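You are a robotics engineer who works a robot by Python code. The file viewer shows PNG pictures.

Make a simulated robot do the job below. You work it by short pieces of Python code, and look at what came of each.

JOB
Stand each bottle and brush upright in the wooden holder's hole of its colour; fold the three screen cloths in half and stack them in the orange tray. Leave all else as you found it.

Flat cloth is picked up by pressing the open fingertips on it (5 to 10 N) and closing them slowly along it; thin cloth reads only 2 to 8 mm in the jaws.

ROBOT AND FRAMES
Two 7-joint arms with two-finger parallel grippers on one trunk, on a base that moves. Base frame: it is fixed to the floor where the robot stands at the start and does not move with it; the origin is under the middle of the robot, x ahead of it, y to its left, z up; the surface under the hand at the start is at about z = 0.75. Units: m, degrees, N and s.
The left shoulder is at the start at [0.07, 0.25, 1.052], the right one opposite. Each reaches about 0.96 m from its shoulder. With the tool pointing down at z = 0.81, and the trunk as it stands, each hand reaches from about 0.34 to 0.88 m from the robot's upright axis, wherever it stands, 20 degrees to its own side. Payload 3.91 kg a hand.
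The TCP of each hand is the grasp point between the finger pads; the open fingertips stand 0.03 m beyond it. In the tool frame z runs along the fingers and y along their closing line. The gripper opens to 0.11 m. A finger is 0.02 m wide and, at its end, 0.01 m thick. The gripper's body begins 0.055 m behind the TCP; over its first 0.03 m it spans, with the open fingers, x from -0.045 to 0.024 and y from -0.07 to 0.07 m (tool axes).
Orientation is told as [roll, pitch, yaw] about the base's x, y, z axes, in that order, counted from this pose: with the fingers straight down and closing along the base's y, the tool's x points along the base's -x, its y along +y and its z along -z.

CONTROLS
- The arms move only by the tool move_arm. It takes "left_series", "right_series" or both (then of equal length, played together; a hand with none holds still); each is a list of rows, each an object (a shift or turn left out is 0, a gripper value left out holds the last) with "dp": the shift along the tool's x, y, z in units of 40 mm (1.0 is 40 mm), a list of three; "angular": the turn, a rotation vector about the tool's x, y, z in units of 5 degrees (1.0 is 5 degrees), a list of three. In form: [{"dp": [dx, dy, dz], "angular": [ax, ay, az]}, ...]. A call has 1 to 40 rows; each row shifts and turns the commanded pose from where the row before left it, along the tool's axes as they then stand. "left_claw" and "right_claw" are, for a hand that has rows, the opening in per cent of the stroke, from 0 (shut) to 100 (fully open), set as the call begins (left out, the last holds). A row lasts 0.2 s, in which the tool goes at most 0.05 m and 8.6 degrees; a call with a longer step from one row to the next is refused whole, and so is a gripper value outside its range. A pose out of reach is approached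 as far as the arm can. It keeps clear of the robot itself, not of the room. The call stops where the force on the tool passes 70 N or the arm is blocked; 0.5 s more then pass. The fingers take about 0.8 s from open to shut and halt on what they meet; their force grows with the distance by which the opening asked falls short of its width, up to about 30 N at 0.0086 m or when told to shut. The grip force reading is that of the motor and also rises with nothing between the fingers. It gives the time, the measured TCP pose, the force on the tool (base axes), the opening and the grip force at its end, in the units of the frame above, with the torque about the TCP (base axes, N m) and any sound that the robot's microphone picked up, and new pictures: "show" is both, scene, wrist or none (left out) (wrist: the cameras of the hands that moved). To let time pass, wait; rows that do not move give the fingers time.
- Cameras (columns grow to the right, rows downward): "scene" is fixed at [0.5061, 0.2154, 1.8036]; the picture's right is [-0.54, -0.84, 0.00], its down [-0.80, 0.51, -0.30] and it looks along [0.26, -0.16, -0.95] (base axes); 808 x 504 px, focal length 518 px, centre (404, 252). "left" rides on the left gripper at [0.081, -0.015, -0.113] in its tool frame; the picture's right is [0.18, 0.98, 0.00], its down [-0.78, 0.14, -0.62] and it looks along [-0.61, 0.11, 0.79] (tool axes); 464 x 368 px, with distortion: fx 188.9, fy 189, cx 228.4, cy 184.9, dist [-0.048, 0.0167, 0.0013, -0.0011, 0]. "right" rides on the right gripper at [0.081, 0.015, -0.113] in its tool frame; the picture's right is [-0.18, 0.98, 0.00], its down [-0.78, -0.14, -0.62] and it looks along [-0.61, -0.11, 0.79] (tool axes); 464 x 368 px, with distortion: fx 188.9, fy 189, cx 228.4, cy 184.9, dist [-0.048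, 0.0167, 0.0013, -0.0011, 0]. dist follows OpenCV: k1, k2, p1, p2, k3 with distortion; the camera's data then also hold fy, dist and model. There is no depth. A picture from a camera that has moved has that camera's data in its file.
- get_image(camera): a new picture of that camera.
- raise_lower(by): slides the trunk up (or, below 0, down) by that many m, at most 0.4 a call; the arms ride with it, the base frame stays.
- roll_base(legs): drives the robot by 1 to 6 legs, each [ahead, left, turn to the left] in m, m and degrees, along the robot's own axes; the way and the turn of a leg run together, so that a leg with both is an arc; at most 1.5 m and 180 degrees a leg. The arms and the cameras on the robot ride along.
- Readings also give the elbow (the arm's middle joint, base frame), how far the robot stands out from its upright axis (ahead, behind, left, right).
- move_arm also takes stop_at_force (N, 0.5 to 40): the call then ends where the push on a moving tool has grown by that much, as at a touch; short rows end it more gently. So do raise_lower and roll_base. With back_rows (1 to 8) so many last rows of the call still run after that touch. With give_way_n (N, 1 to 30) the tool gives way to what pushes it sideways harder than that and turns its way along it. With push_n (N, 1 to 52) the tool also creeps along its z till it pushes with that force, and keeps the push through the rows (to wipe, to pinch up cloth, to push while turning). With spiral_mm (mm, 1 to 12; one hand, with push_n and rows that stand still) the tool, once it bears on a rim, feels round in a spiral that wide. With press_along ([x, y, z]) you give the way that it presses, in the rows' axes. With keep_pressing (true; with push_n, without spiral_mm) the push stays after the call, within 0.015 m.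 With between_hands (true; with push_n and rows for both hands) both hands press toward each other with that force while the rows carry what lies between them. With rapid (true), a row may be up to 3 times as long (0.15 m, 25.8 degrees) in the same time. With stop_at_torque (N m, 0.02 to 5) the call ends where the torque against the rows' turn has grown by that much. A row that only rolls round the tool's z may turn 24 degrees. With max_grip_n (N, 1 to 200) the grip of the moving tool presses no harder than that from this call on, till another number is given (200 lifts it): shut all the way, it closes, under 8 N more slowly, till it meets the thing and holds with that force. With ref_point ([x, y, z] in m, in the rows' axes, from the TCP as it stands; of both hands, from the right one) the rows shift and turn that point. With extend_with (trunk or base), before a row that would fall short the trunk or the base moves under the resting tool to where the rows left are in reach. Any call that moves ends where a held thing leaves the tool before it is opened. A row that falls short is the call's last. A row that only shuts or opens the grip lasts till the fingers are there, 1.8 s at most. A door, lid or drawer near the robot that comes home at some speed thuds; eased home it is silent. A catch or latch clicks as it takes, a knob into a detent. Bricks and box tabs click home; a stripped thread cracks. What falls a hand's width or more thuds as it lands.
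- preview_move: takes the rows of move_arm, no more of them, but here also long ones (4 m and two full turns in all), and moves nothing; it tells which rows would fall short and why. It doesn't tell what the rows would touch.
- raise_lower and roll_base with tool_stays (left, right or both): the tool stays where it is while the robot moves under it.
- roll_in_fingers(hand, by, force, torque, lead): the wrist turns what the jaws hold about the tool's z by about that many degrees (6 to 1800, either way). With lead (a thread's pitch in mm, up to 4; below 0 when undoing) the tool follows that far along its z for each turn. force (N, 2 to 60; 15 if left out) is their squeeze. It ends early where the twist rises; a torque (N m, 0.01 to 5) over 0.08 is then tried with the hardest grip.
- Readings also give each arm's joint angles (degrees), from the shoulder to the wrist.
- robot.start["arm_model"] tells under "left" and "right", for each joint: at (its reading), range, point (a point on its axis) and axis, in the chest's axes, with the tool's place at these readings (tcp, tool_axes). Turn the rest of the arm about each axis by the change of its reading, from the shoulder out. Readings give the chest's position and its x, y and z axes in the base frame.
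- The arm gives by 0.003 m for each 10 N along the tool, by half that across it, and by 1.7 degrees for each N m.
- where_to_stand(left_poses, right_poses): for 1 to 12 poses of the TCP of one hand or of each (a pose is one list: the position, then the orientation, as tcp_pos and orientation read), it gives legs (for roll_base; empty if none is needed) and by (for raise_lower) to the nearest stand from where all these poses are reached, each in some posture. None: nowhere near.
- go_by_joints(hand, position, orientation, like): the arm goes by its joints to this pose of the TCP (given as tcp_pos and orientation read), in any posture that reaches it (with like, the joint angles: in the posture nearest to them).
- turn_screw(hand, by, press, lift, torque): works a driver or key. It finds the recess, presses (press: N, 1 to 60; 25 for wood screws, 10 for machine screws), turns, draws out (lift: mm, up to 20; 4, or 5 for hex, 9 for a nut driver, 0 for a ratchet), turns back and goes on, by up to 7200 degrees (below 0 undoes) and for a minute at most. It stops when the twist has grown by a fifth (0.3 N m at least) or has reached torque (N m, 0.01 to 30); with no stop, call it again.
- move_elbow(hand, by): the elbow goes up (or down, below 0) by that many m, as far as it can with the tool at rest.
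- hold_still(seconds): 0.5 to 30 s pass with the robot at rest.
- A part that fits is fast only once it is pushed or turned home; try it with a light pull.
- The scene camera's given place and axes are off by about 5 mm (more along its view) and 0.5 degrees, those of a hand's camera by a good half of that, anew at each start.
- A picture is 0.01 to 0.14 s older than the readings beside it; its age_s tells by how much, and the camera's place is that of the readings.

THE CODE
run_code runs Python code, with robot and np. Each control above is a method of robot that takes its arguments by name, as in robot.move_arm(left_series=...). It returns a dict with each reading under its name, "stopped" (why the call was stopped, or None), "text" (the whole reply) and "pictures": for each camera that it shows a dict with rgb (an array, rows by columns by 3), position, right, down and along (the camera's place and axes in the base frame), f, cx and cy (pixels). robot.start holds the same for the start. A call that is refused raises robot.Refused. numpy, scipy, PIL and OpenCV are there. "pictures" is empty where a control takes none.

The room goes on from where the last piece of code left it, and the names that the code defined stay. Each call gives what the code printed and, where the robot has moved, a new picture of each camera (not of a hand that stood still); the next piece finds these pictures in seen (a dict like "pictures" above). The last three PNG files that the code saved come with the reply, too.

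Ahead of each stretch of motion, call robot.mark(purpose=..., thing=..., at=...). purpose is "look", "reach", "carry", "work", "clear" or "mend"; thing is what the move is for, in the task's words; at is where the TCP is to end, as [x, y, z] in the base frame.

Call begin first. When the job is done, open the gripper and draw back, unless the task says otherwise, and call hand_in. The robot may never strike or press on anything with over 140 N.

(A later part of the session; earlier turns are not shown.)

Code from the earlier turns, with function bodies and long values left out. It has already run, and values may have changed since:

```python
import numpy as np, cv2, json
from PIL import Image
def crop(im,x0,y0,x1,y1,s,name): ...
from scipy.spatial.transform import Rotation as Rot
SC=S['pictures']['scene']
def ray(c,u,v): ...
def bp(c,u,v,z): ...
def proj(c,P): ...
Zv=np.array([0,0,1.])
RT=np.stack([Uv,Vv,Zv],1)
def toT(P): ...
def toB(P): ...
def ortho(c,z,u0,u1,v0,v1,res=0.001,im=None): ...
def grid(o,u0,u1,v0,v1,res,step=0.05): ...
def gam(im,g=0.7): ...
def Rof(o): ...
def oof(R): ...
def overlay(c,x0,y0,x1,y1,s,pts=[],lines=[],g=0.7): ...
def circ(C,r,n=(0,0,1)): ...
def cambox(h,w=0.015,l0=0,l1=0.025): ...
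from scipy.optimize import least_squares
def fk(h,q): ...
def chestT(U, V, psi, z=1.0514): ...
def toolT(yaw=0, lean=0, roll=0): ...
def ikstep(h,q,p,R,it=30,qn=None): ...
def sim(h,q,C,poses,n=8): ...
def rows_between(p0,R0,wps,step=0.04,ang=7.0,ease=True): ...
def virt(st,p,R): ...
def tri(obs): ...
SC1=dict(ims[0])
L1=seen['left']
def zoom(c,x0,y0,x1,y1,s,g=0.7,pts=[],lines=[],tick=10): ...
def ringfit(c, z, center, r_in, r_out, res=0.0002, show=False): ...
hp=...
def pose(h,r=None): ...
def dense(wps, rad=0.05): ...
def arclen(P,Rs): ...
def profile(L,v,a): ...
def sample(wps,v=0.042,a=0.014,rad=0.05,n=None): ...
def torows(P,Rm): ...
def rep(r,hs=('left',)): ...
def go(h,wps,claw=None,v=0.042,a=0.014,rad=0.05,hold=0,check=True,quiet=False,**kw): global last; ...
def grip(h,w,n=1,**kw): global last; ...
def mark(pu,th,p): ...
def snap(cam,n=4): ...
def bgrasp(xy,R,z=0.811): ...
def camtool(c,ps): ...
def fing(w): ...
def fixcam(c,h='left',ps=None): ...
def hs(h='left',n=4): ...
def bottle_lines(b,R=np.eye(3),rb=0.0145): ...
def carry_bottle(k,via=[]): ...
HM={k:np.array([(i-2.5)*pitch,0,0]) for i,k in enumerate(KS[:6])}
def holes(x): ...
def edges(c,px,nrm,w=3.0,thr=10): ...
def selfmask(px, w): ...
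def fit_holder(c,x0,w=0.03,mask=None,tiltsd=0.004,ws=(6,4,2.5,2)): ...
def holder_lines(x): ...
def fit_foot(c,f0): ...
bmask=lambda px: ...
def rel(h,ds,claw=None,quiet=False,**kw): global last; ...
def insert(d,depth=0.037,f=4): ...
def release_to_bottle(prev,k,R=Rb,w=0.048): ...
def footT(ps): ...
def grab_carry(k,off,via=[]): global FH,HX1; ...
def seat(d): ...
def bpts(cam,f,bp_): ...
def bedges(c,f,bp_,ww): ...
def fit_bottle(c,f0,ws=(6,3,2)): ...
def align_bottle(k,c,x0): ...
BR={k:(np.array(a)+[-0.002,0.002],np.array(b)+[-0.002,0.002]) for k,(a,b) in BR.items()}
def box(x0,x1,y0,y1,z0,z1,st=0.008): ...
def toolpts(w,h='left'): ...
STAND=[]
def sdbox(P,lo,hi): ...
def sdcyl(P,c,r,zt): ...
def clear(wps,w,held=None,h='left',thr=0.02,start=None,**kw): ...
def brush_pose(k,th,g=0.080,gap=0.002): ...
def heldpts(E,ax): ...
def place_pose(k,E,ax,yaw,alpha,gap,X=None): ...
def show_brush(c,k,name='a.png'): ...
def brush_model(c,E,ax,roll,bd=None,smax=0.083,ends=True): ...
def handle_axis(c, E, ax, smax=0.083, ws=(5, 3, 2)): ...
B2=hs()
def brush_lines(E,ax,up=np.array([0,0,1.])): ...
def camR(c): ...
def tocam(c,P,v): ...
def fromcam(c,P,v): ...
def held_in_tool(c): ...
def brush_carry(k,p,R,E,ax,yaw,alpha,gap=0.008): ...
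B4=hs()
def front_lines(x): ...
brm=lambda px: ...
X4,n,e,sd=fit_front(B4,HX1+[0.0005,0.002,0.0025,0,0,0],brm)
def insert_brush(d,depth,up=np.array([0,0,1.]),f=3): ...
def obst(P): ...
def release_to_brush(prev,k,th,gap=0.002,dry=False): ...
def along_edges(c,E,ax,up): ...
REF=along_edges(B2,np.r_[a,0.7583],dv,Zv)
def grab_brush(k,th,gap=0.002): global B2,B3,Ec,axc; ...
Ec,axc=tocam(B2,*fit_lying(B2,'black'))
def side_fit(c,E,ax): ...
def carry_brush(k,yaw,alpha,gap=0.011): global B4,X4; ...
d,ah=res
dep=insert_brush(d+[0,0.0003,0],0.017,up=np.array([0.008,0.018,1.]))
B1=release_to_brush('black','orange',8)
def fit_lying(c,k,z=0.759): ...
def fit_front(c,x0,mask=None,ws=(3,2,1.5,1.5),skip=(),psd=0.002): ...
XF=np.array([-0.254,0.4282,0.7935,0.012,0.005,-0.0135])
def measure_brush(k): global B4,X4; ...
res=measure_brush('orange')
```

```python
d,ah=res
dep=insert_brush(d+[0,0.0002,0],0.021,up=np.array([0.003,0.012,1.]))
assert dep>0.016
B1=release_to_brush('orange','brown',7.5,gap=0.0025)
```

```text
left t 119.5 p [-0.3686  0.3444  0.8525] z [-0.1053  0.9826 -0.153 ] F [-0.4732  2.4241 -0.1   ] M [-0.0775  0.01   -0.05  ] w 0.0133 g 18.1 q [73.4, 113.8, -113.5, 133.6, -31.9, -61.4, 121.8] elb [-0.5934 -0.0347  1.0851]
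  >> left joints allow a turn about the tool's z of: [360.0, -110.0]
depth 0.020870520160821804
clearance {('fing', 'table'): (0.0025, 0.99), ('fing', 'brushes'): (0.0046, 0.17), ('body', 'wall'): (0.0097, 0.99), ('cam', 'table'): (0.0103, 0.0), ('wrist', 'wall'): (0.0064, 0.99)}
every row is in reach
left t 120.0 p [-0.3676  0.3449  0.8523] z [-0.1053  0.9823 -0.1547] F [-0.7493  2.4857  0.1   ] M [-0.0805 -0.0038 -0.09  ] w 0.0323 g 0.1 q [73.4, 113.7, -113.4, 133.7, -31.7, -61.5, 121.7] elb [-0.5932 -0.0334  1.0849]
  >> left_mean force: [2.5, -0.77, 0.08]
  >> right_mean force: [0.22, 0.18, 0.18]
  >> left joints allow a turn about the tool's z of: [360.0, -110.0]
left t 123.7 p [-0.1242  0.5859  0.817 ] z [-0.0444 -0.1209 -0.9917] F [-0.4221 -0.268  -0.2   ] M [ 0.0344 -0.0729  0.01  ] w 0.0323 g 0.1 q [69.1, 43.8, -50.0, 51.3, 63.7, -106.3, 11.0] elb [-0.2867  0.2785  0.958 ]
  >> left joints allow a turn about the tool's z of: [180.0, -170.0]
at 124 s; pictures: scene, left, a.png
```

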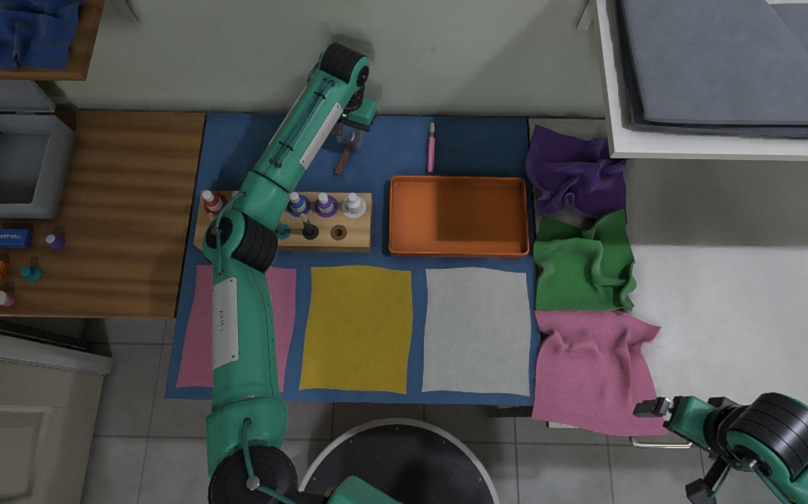

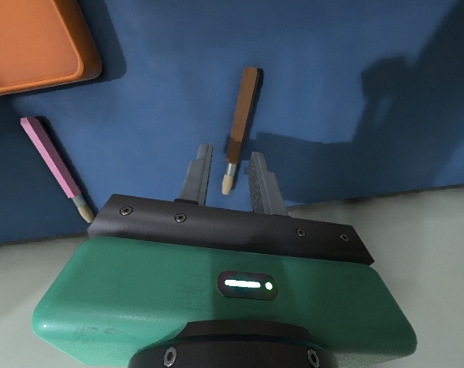

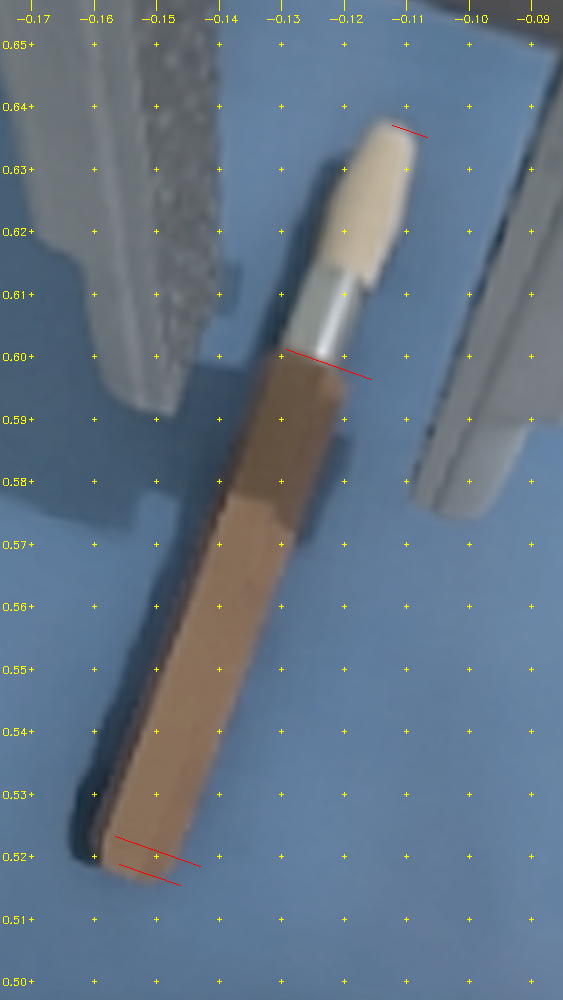

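```python
BR['brown']=(np.array([-0.1538,0.5170]),np.array([-0.1120,0.6359]))
last=robot.move_elbow(hand='left',by=0.08);rep(last)
def fit_lying(c,k,z=0.760):
    a,b=BR[k];dv=np.r_[(b-a)/np.linalg.norm(b-a),0];E=np.r_[a,z]
    for it in range(2):
        e=along_edges(c,E,dv,Zv)-REF;E=E+dv*np.median(e)
    print('lying fit',E,along_edges(c,E,dv,Zv)-REF);return E,dv
grab_brush('brown',7,gap=0.003)
```

```text
left t 125.2 p [-0.1247  0.5867  0.8166] z [-0.0417 -0.1237 -0.9914] F [-0.008  -0.3605  0.2   ] M [ 0.0529  0.0099 -0.01  ] w 0.0323 g 0.1 q [86.9, 48.0, -92.0, 50.8, 92.9, -92.4, 13.6] elb [-0.303   0.2861  1.038 ]
left t 126.6 p [-0.127   0.5925  0.7869] z [-0.0427 -0.116  -0.9923] F [-0.1688 -0.1072 -0.1   ] M [ 0.013  -0.0391  0.    ] w 0.0323 g 0.1 q [85.1, 46.8, -93.8, 48.1, 93.8, -89.0, 12.0] elb [-0.2948  0.2878  1.0269]
  >> left joints allow a turn about the tool's z of: [180.0, -160.0]
lying fit [-0.1545  0.5151  0.76  ] [ 0.0015  0.     -0.0018]
left t 127.9 p [-0.1268  0.5928  0.7874] z [-0.0437 -0.1138 -0.9925] F [-0.2533 -0.1608 -0.3   ] M [ 0.013  -0.0391  0.    ] w 0.0133 g 18.1 q [85.2, 46.8, -93.7, 48.2, 93.6, -89.0, 12.1] elb [-0.2956  0.2873  1.027 ]
  >> left_mean force: [0.18, 0.19, -0.2]
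  >> right_mean force: [0.13, 0.14, 0.37]
  >> left joints allow a turn about the tool's z of: [180.0, -160.0]
in tool (array([0.0781, 0.0001, 0.0369]), array([-0.9923,  0.0006, -0.1241]))
at 128 s; pictures: scene, left, a.png
```

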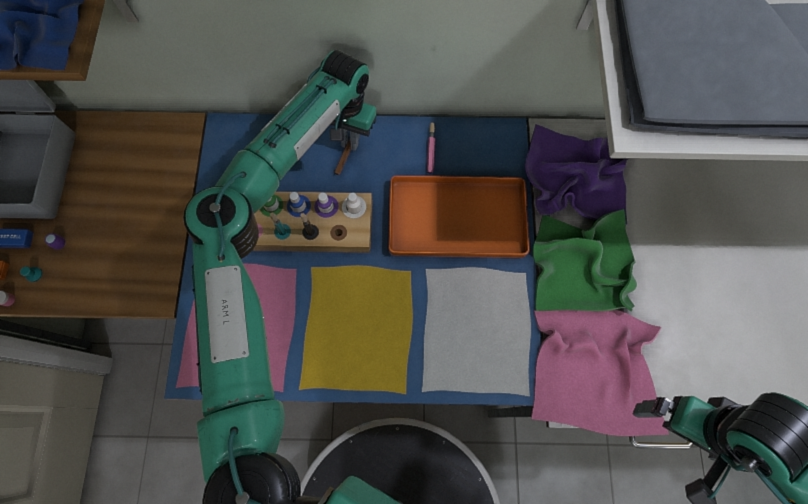

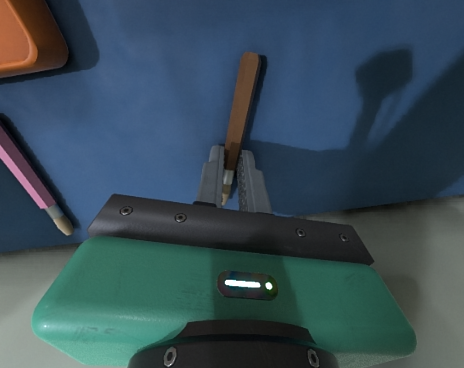

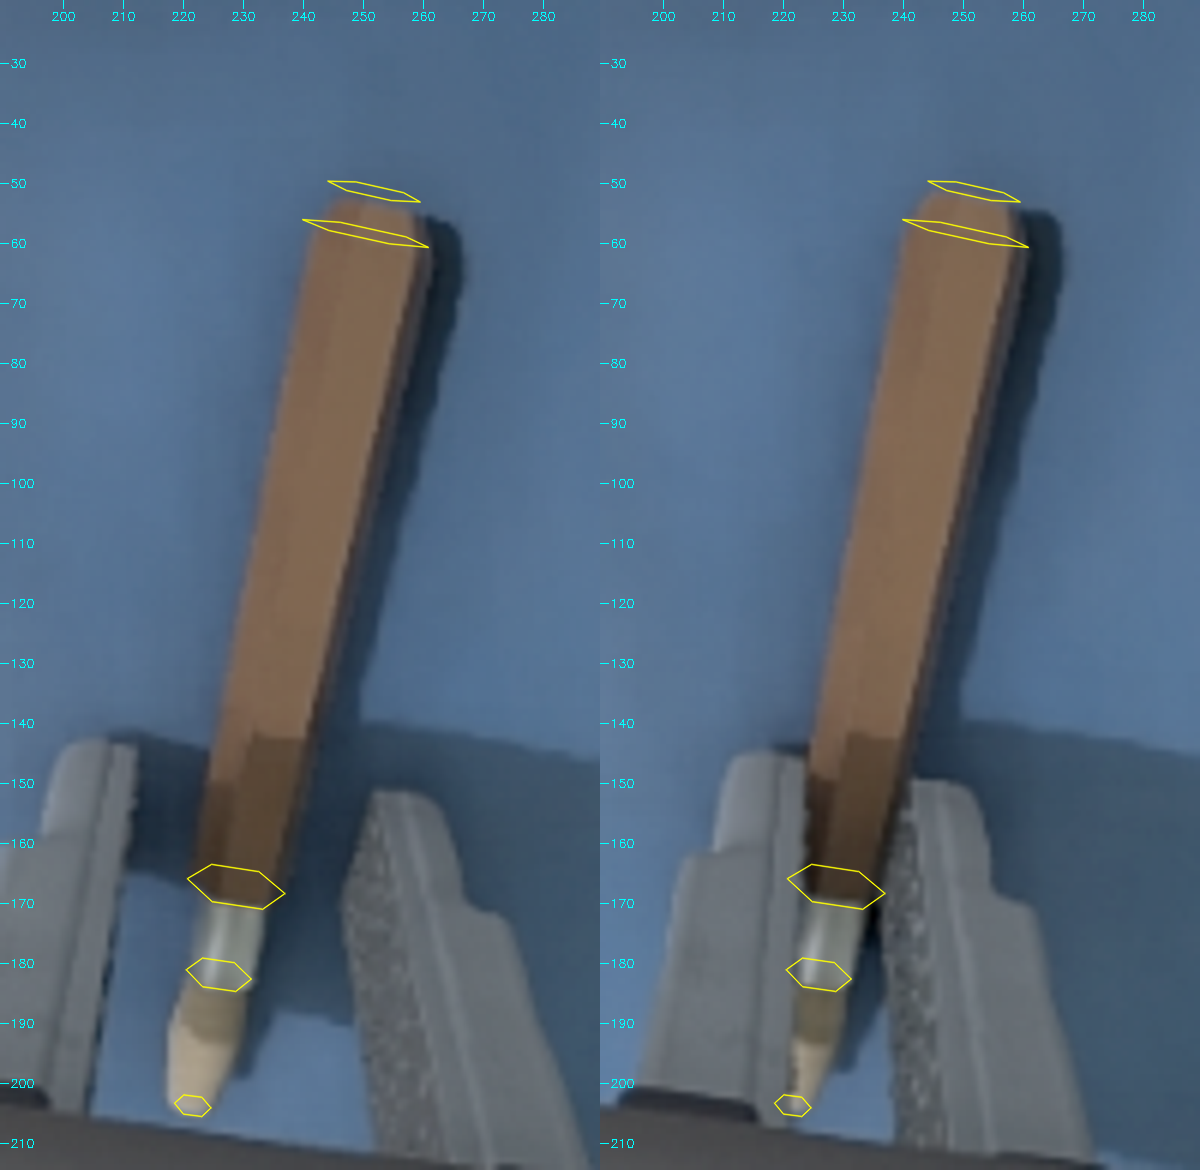

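```python
Ec,axc=tocam(B2,*fit_lying(B2,'brown',0.758))
res=carry_brush('brown',30,1.0)
```

```text
lying fit [-0.1541  0.5161  0.758 ] [ 0.0004  0.     -0.0015]
in tool [0.0769 0.0001 0.0388] [-0.9923  0.0006 -0.1241]
clearance {('fing', 'table'): (0.0033, 0.0), ('fing', 'brushes'): (0.013, 0.93), ('body', 'wall'): (0.0108, 0.0), ('wrist', 'wall'): (0.0087, 0.0), ('held', 'table'): (-0.0013, 0.0), ('held', 'holder'): (0.0099, 0.99), ('held', 'bottles'): (0.0177, 0.52)}
clearance {('fing', 'brushes'): (0.0059, 0.89), ('cam', 'table'): (0.0078, 0.89)}
every row is in reach
left t 132.0 p [-0.1525  0.3433  0.8815] z [ 0.4965  0.8571 -0.1374] F [-0.2668  1.7259 -0.7   ] M [-0.02   -0.0245 -0.17  ] w 0.0133 g 18.0 q [89.9, 100.1, -120.3, 137.5, -34.2, -42.2, 111.2] elb [-0.5689  0.0533  1.043 ]
  >> left joints allow a turn about the tool's z of: [290.0, -70.0]
holder [-0.2533  0.4276  0.7934  0.0091  0.0011 -0.0135] 180 0.28223004391319884 [0.     0.0001 0.0001 0.0014 0.0004 0.0006] 
brush [-0.1394  0.3678  0.7996] [0.0135 0.01   0.9999] 0.007095846077203225 slip [ 0.0003 -0.0012 -0.0026] 
d [ 0.0016 -0.     -0.0069]
at 132 s; pictures: scene, left, a.png, b.png, c.png
```

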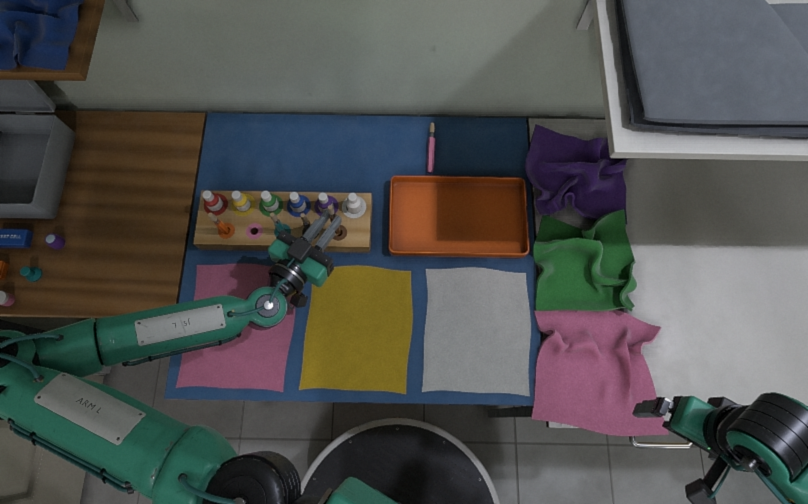

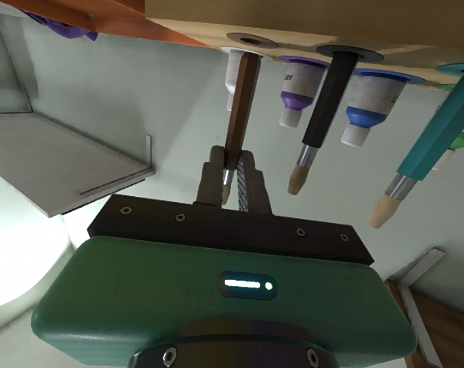

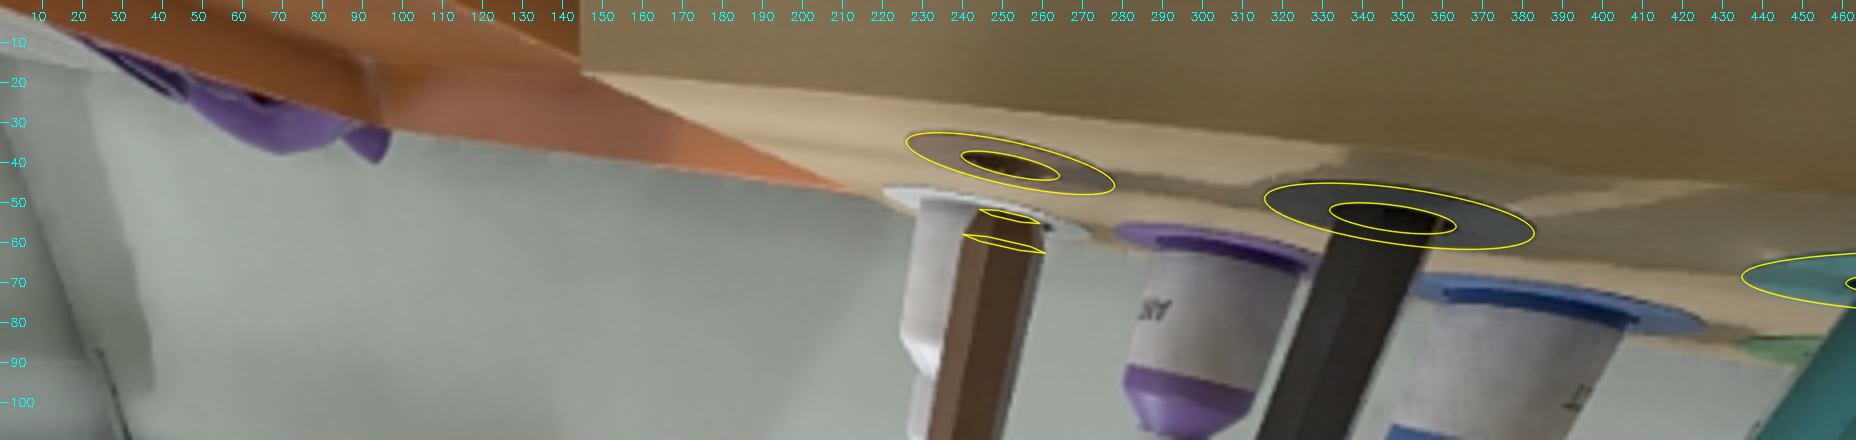

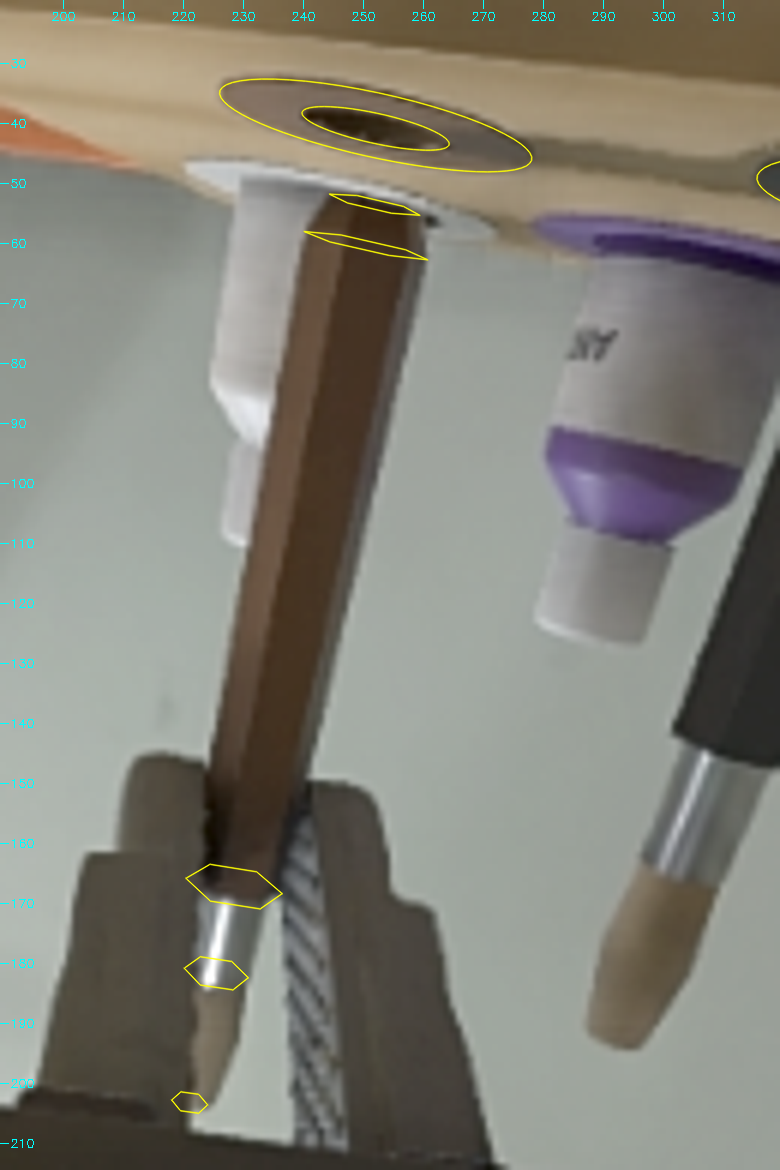

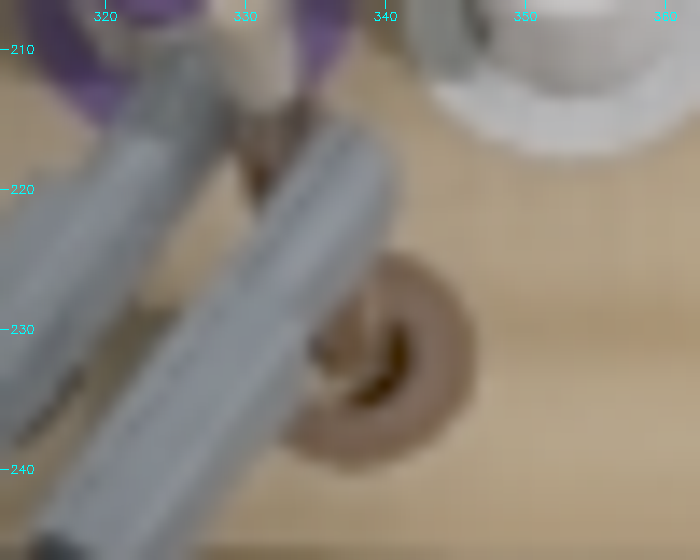

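```python
d,ah=res
dep=insert_brush(d-[0.0002,0.0002,0],0.019,up=np.array([0.008,0.010,1.]))
assert dep>0.015
for th in(4,2,0): release_to_brush('brown','pink',th,gap=0.003,dry=True)
C=(toT(last['chest position']),RT.T@np.array(last['chest axes']).T);print(C, fk('left',last['left_joint angles'])[2]@C[1].T+C[0])
```

```text
left t 134.1 p [-0.1517  0.3436  0.8561] z [ 0.4948  0.8578 -0.1392] F [-0.9649  1.5195 -0.5   ] M [-0.0338 -0.0214 -0.24  ] w 0.0133 g 17.5 q [88.1, 97.5, -123.5, 135.5, -40.4, -45.1, 116.4] elb [-0.5623  0.0694  1.043 ]
  >> left joints allow a turn about the tool's z of: [290.0, -60.0]
depth 0.01848942621845473
clearance {('fing', 'table'): (0.003, 0.99), ('fing', 'brushes'): (0.0035, 0.17), ('body', 'wall'): (0.0188, 0.99), ('cam', 'table'): (0.012, 0.0), ('wrist', 'wall'): (0.0063, 0.99)}
every row is in reach
clearance {('fing', 'table'): (0.003, 0.99), ('fing', 'brushes'): (0.0035, 0.17), ('cam', 'table'): (0.012, 0.0), ('wrist', 'wall'): (0.0148, 0.99)}
every row is in reach
clearance {('fing', 'table'): (0.003, 0.99), ('fing', 'brushes'): (0.0035, 0.17), ('cam', 'table'): (0.012, 0.0)}
every row is in reach
(array([-0.0182, -0.2839,  1.0525]), array([[ 0.5031, -0.8643,  0.0007],
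       [ 0.8642,  0.5031,  0.0025],
       [-0.0025, -0.0006,  1.    ]])) [[-0.1361 -0.1389  1.0527]
 [-0.2014 -0.1009  1.0527]
 [-0.3121 -0.0546  1.053 ]
 [-0.5642  0.0686  1.0424]
 [-0.4687  0.1147  0.9859]
 [-0.2479  0.1782  0.8834]
 [-0.2207  0.2254  0.8759]]
at 134 s; pictures: scene, left
```

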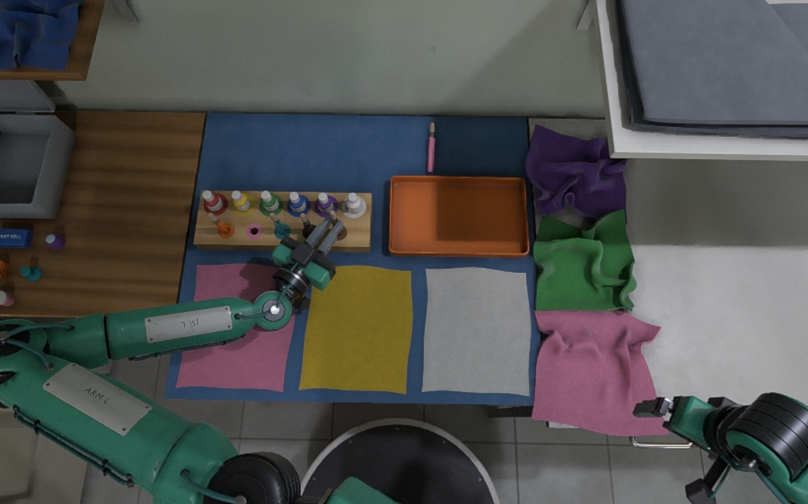

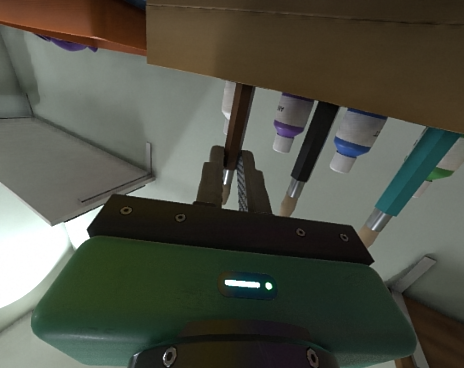

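```python
B1=release_to_brush('brown','pink',3.5,gap=0.003)
```

```text
clearance {('fing', 'table'): (0.003, 0.99), ('fing', 'brushes'): (0.0035, 0.17), ('cam', 'table'): (0.012, 0.0), ('wrist', 'wall'): (0.0084, 0.99)}
every row is in reach
left t 134.7 p [-0.1517  0.3436  0.8561] z [ 0.4949  0.8577 -0.1392] F [-0.9341  1.6575 -0.5   ] M [-0.02   -0.0245 -0.24  ] w 0.0323 g 0.1 q [88.1, 97.5, -123.5, 135.5, -40.2, -45.0, 116.3] elb [-0.5623  0.0694  1.043 ]
  >> left_mean force: [1.78, 0.01, -0.46]
  >> right_mean force: [0.06, 0.17, 0.21]
  >> left joints allow a turn about the tool's z of: [290.0, -60.0]
left t 138.4 p [0.0585 0.5957 0.816 ] z [-0.0011 -0.0611 -0.9981] F [ 0.1072 -0.1688  0.2   ] M [0.0307 0.0076 0.    ] w 0.0323 g 0.0 q [85.6, 25.7, -85.8, 32.5, 87.9, -90.5, 34.1] elb [-0.1496  0.2959  1.0248]
  >> left joints allow a turn about the tool's z of: [200.0, -140.0]
at 138 s; pictures: scene, left, a.png
```

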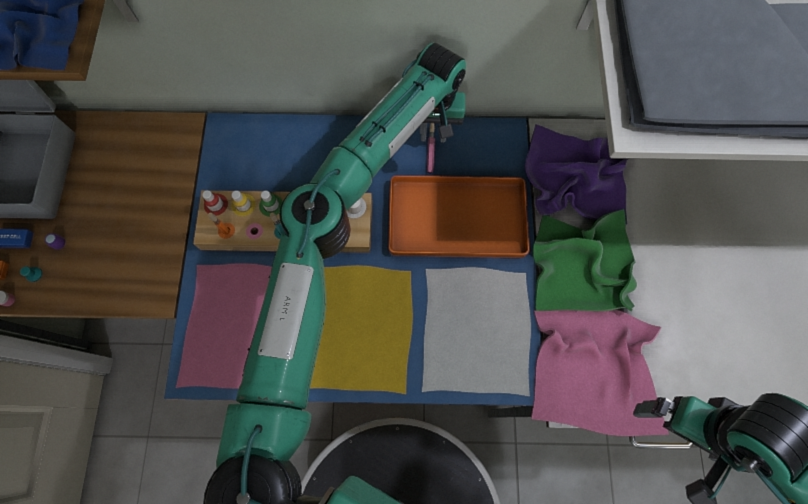

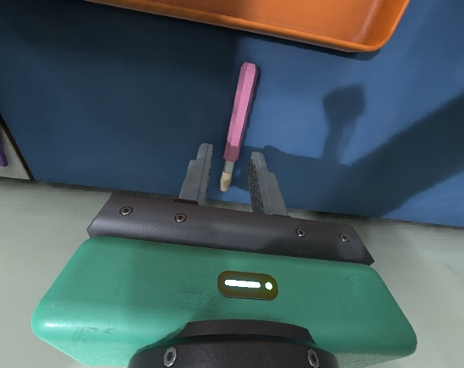

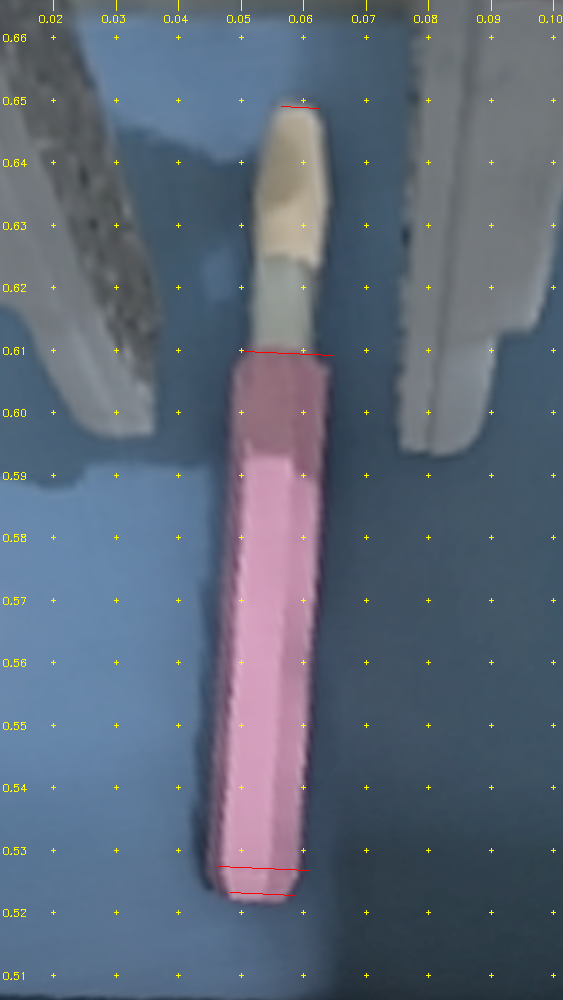

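```python
BR['pink']=(np.array([0.0526,0.5222]),np.array([0.0589,0.648]))
def fit_lying(c,k,z=0.7595):
    a,b=BR[k];dv=np.r_[(b-a)/np.linalg.norm(b-a),0];E=np.r_[a,z]
    for it in range(2):
        e=along_edges(c,E,dv,Zv)-REF;E=E+dv*np.median(e)
    print('lying fit',E,along_edges(c,E,dv,Zv)-REF);return E,dv
grab_brush('pink',3.5,gap=0.0035)
res=carry_brush('pink',3,2.2)
```

```text
left t 139.4 p [0.0561 0.6016 0.7869] z [-0.0029 -0.061  -0.9981] F [ 0.0764 -0.3069  0.2   ] M [0.0307 0.0076 0.    ] w 0.0323 g 0.0 q [83.4, 23.8, -85.3, 27.8, 87.2, -88.3, 31.3] elb [-0.1358  0.2927  1.01  ]
  >> left joints allow a turn about the tool's z of: [200.0, -140.0]
lying fit [0.0526 0.5216 0.7595] [ 0.0015  0.     -0.0014]
left t 141.7 p [0.0555 0.6013 0.7874] z [-0.0103 -0.0641 -0.9979] F [0.9742 0.1448 0.8   ] M [ 0.046  -0.0537 -0.01  ] w 0.0133 g 17.6 q [83.4, 23.4, -85.2, 27.2, 86.9, -88.8, 30.8] elb [-0.1342  0.2924  1.0102]
  >> left_mean force: [-0.23, -0.26, 0.2]
  >> right_mean force: [0.09, 0.02, 0.3]
  >> left joints allow a turn about the tool's z of: [200.0, -140.0]
in tool (array([ 0.078 , -0.0003,  0.0325]), array([-0.9982, -0.0036, -0.0605]))
in tool [ 0.078  -0.0003  0.0325] [-0.9982 -0.0036 -0.0605]
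clearance {('fing', 'table'): (0.0037, 0.0), ('body', 'wall'): (0.0196, 0.0), ('wrist', 'wall'): (0.008, 0.0), ('held', 'table'): (-0.0004, 0.0), ('held', 'holder'): (0.0106, 0.99), ('held', 'tray'): (0.0146, 0.06), ('held', 'bottles'): (0.0193, 0.56), ('held', 'brushes'): (0.0163, 0.68)}
clearance {('fing', 'brushes'): (0.0177, 0.89), ('cam', 'table'): (0.002, 0.89)}
every row is in reach
left t 146.4 p [-0.3144  0.3453  0.8801] z [ 0.0502  0.9938 -0.0993] F [-0.6957  2.4013 -0.5   ] M [-0.0138  0.0031 -0.15  ] w 0.0133 g 17.6 q [104.0, 120.6, -130.1, 136.8, -29.9, -49.0, 102.9] elb [-0.5957 -0.0798  0.993 ]
  >> left joints allow a turn about the tool's z of: [310.0, -120.0]
holder [-0.2536  0.4277  0.7925  0.0118 -0.0001 -0.0091] 265 0.19932037755022208 [0.0001 0.0001 0.     0.0006 0.0004 0.0017] 
brush [-0.3137  0.37    0.7987] [0.0056 0.0396 0.9992] 0.0071009055188956515 slip [ 0.0019 -0.0006 -0.0015] 
d [ 0.0014  0.0001 -0.0069]
at 146 s; pictures: scene, left, a.png, b.png, c.png
```

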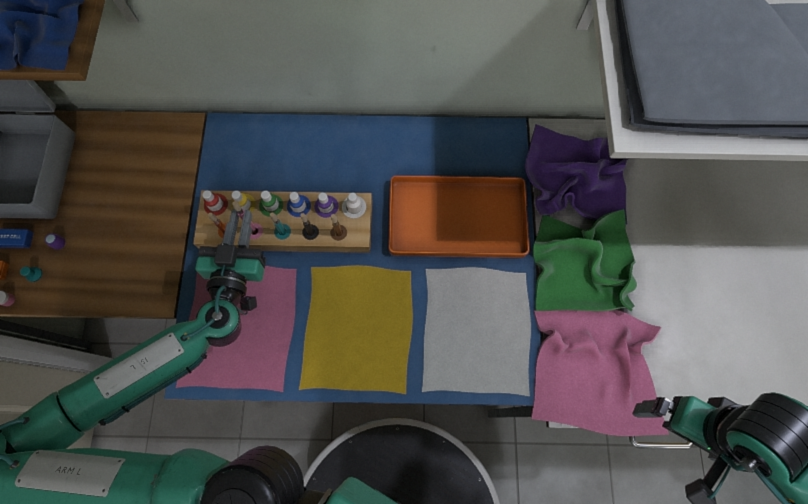

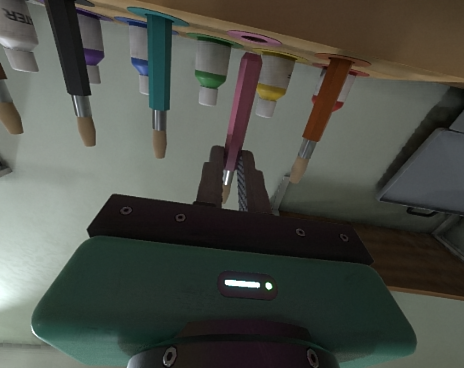

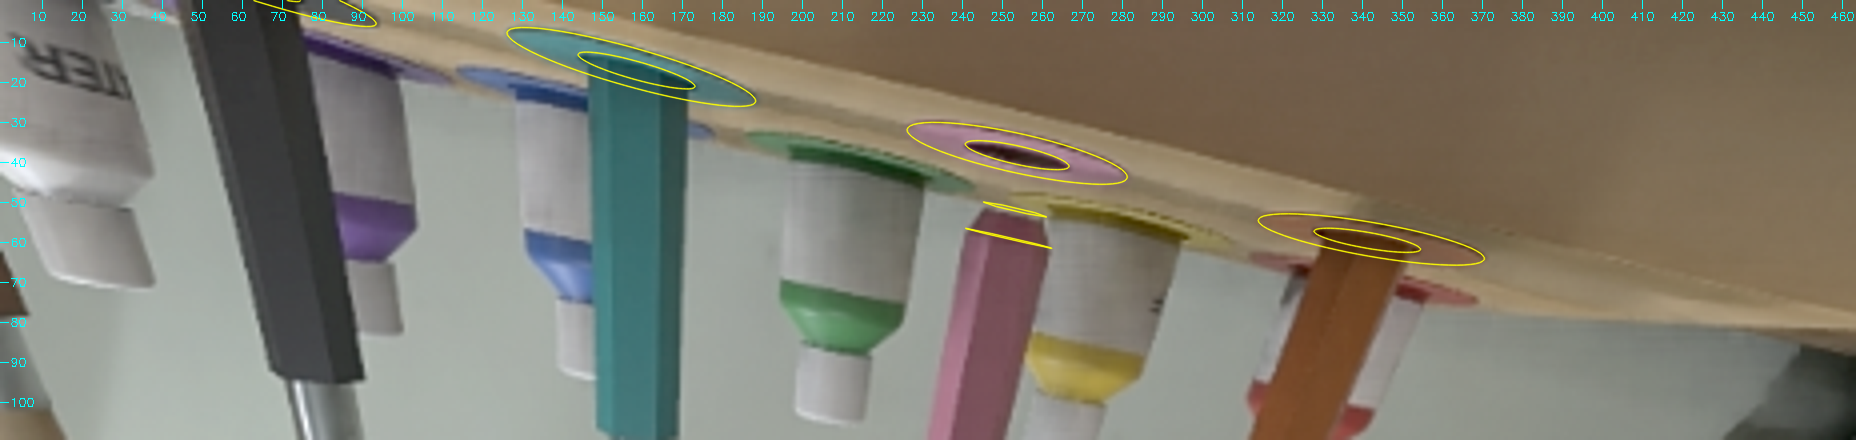

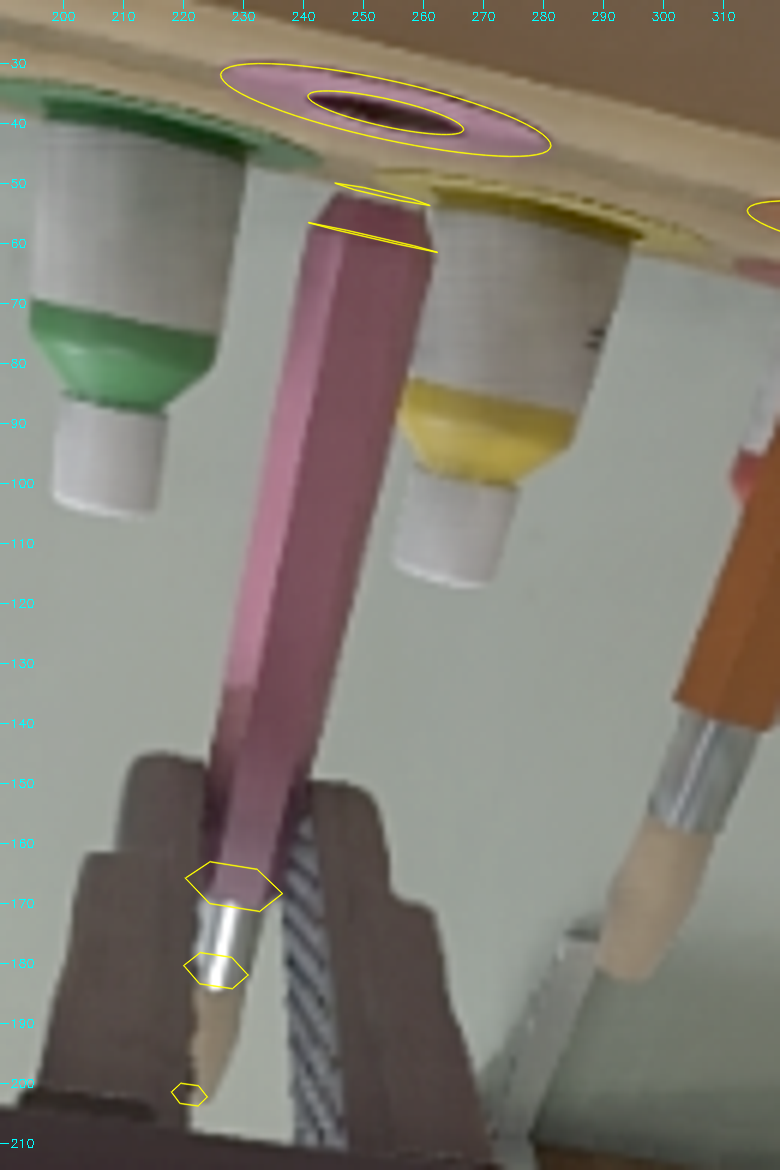

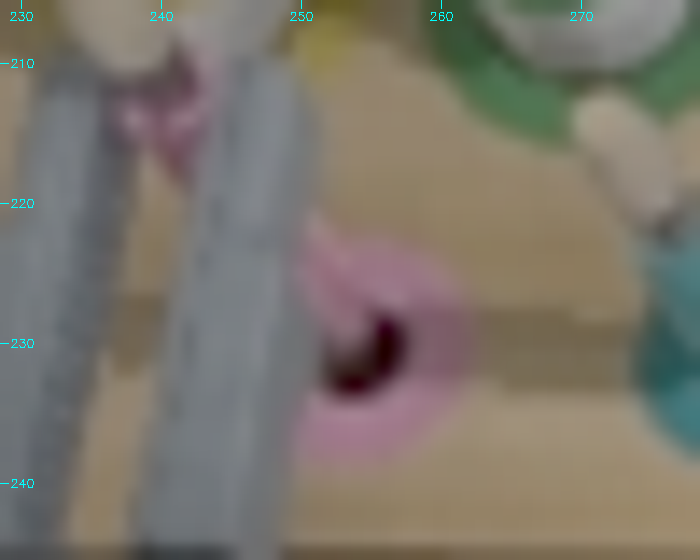

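```python
dep=insert_brush(np.array([0.0013,-0.0015,-0.0081]),0.013,up=np.array([0.003,0.025,1.]))
assert dep>0.010
mark('clear','pink brush',pose('left')[0]+[0,0.01,0.1])
grip('left',0.030)
STAND.append('pink')
c=hs();Image.fromarray(gam(c['rgb'])).resize((1392,1104),Image.BICUBIC).save('a.png')
```

```text
left t 148.5 p [-0.3139  0.3437  0.8592] z [ 0.0484  0.9939 -0.0993] F [-1.0869  2.2712 -0.3   ] M [-0.0414  0.0092 -0.19  ] w 0.0133 g 17.2 q [104.3, 119.3, -134.7, 135.2, -35.2, -50.5, 107.1] elb [-0.5955 -0.0711  0.994 ]
  >> left joints allow a turn about the tool's z of: [310.0, -110.0]
depth 0.01280000000000003
left t 149.0 p [-0.3131  0.3436  0.859 ] z [ 0.0484  0.9945 -0.0923] F [-0.7801  2.3476 -0.1   ] M [-0.0414  0.0092 -0.15  ] w 0.0304 g 0.0 q [104.7, 119.2, -135.3, 135.2, -36.0, -50.8, 107.5] elb [-0.5941 -0.0706  0.9931]
  >> left_mean force: [2.32, -0.5, -0.17]
  >> right_mean force: [0.09, 0.29, 0.24]
  >> left joints allow a turn about the tool's z of: [310.0, -110.0]
at 149 s; pictures: scene, left, a.png
```

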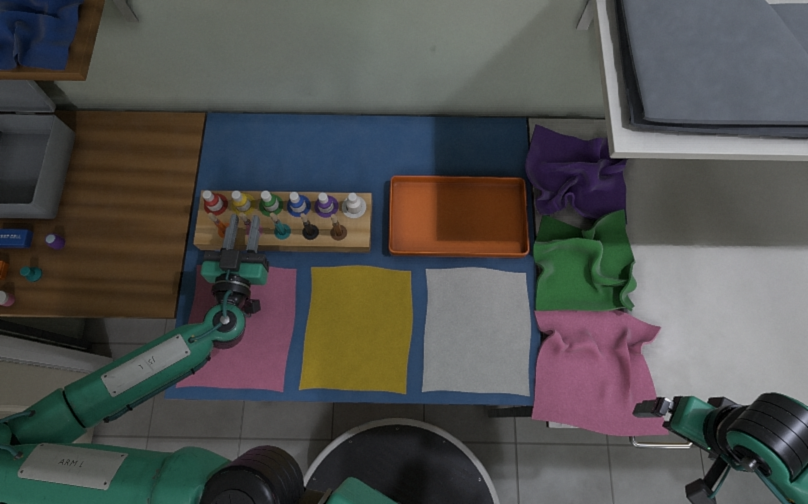

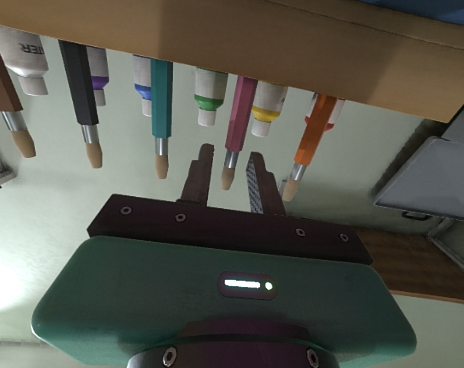

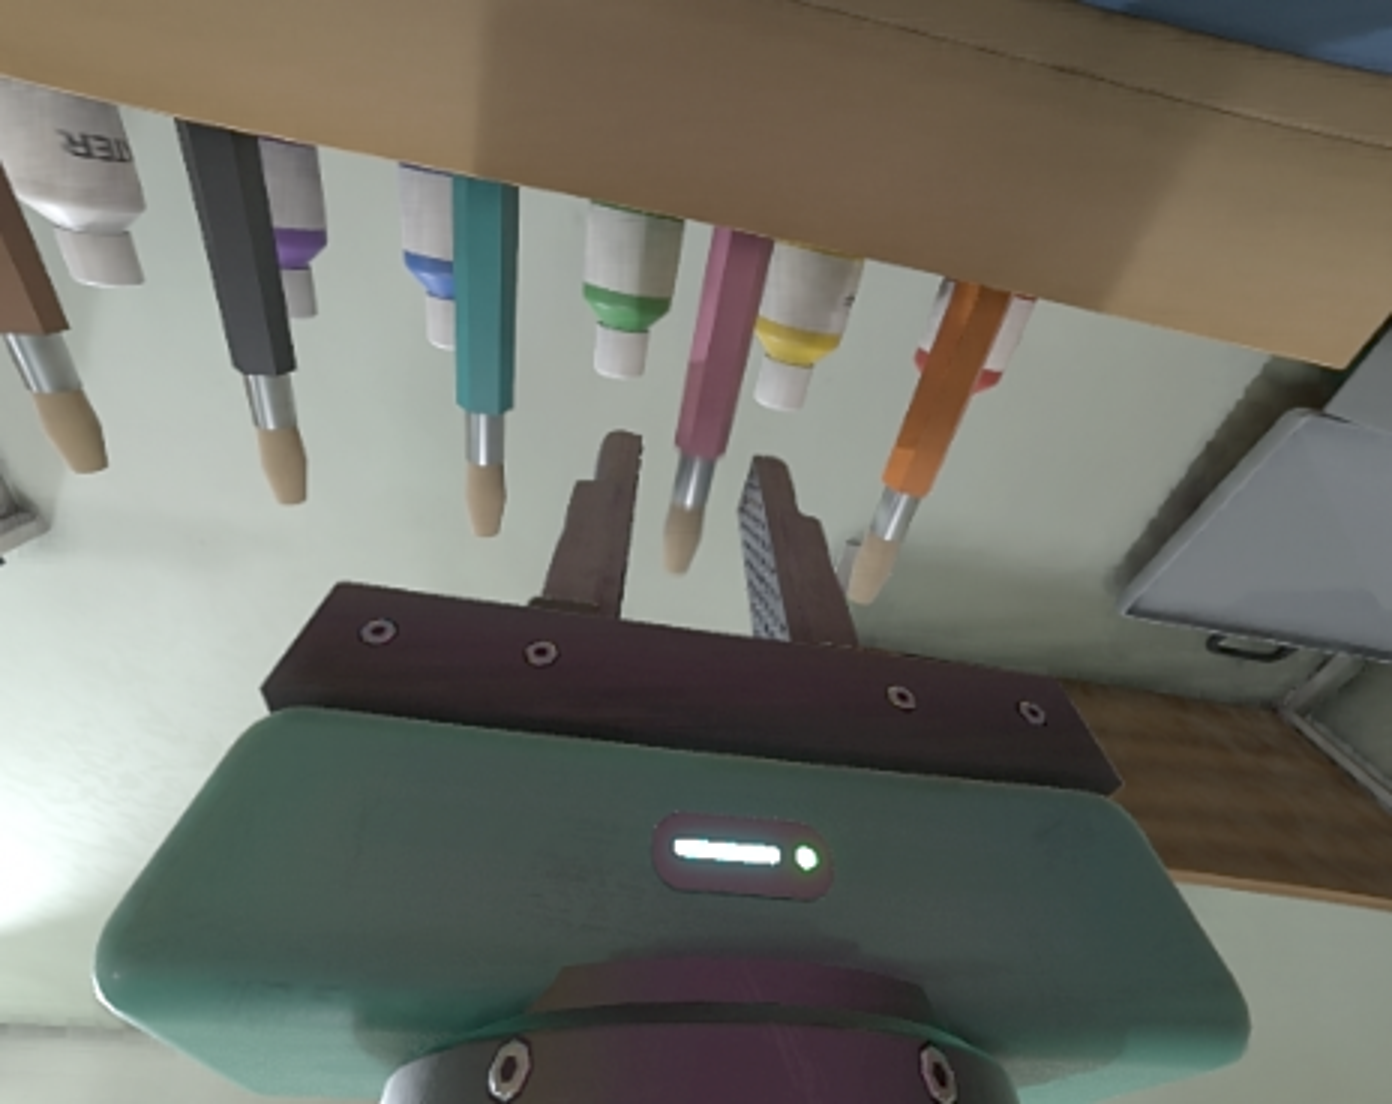

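```python
SCn=snap('scene',6)
u0,u1,v0,v1=-0.47,0.30,0.0,0.33
Image.fromarray(grid(gam(ortho(SC1,0.753,u0,u1,v0,v1,0.0005),0.8),u0,u1,v0,v1,0.0005,0.05)).save('a.png')
zoom(SCn,380,165,540,265,9,0.7).save('b.png')
zoom(L1,160,90,370,220,7,0.8).save('c.png')
def cloth_poly(c,name,z=0.753,box_=None):
    res=0.0005;u0,u1,v0,v1=box_
    o=ortho(c,z,u0,u1,v0,v1,res).astype(np.float32);s=o.sum(2)+1
    blue=(o[...,2]-o[...,0])/s>0.075
    m=(~blue).astype(np.uint8);m=cv2.morphologyEx(m,cv2.MORPH_OPEN,np.ones((7,7),np.uint8))
    n,lab=cv2.connectedComponents(m);m=(lab==lab[m.shape[0]//2,m.shape[1]//2]).astype(np.uint8)
    ys,xs=np.nonzero(m);return np.stack([u0+xs*res,v1-ys*res],1)
CL={}
for k,bx in{'pink':(-0.458,-0.215,0.037,0.32),'yellow':(-0.215,0.028,0.033,0.318),'white':(0.028,0.268,0.028,0.313)}.items():
    X=cloth_poly(SC1 if k!='pink' else SC,k,box_=bx);cen=X.mean(0);mid=X[np.abs(X[:,1]-cen[1])<0.004]
    print(k,'cen',cen,'area',len(X)*0.0005**2,'mid U',mid[:,0].min(),mid[:,0].max())
    for du in(-0.08,0,0.08):
        col=X[np.abs(X[:,0]-cen[0]-du)<0.003];print('   ',du,col[:,1].min().round(4),col[:,1].max().round(4),((col[:,1].min()+col[:,1].max())/2).round(4))
    CL[k]=cen
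```

```text
pink cen [-0.3358  0.1794] area 0.05412475 mid U -0.4435 -0.225
    -0.08 0.057 0.307 0.182
    0 0.0525 0.3105 0.1815
    0.08 0.048 0.3 0.174
yellow cen [-0.0939  0.1755] area 0.054584999999999995 mid U -0.20149999999999998 0.017500000000000016
    -0.08 0.0525 0.3035 0.178
    0 0.048 0.307 0.1775
    0.08 0.0435 0.2965 0.17
white cen [0.1482 0.172 ] area 0.053426749999999995 mid U 0.0415 0.2575
    -0.08 0.0495 0.297 0.1732
    0 0.045 0.3045 0.1748
    0.08 0.0405 0.313 0.1768
at 151 s; pictures: a.png, b.png, c.png
```

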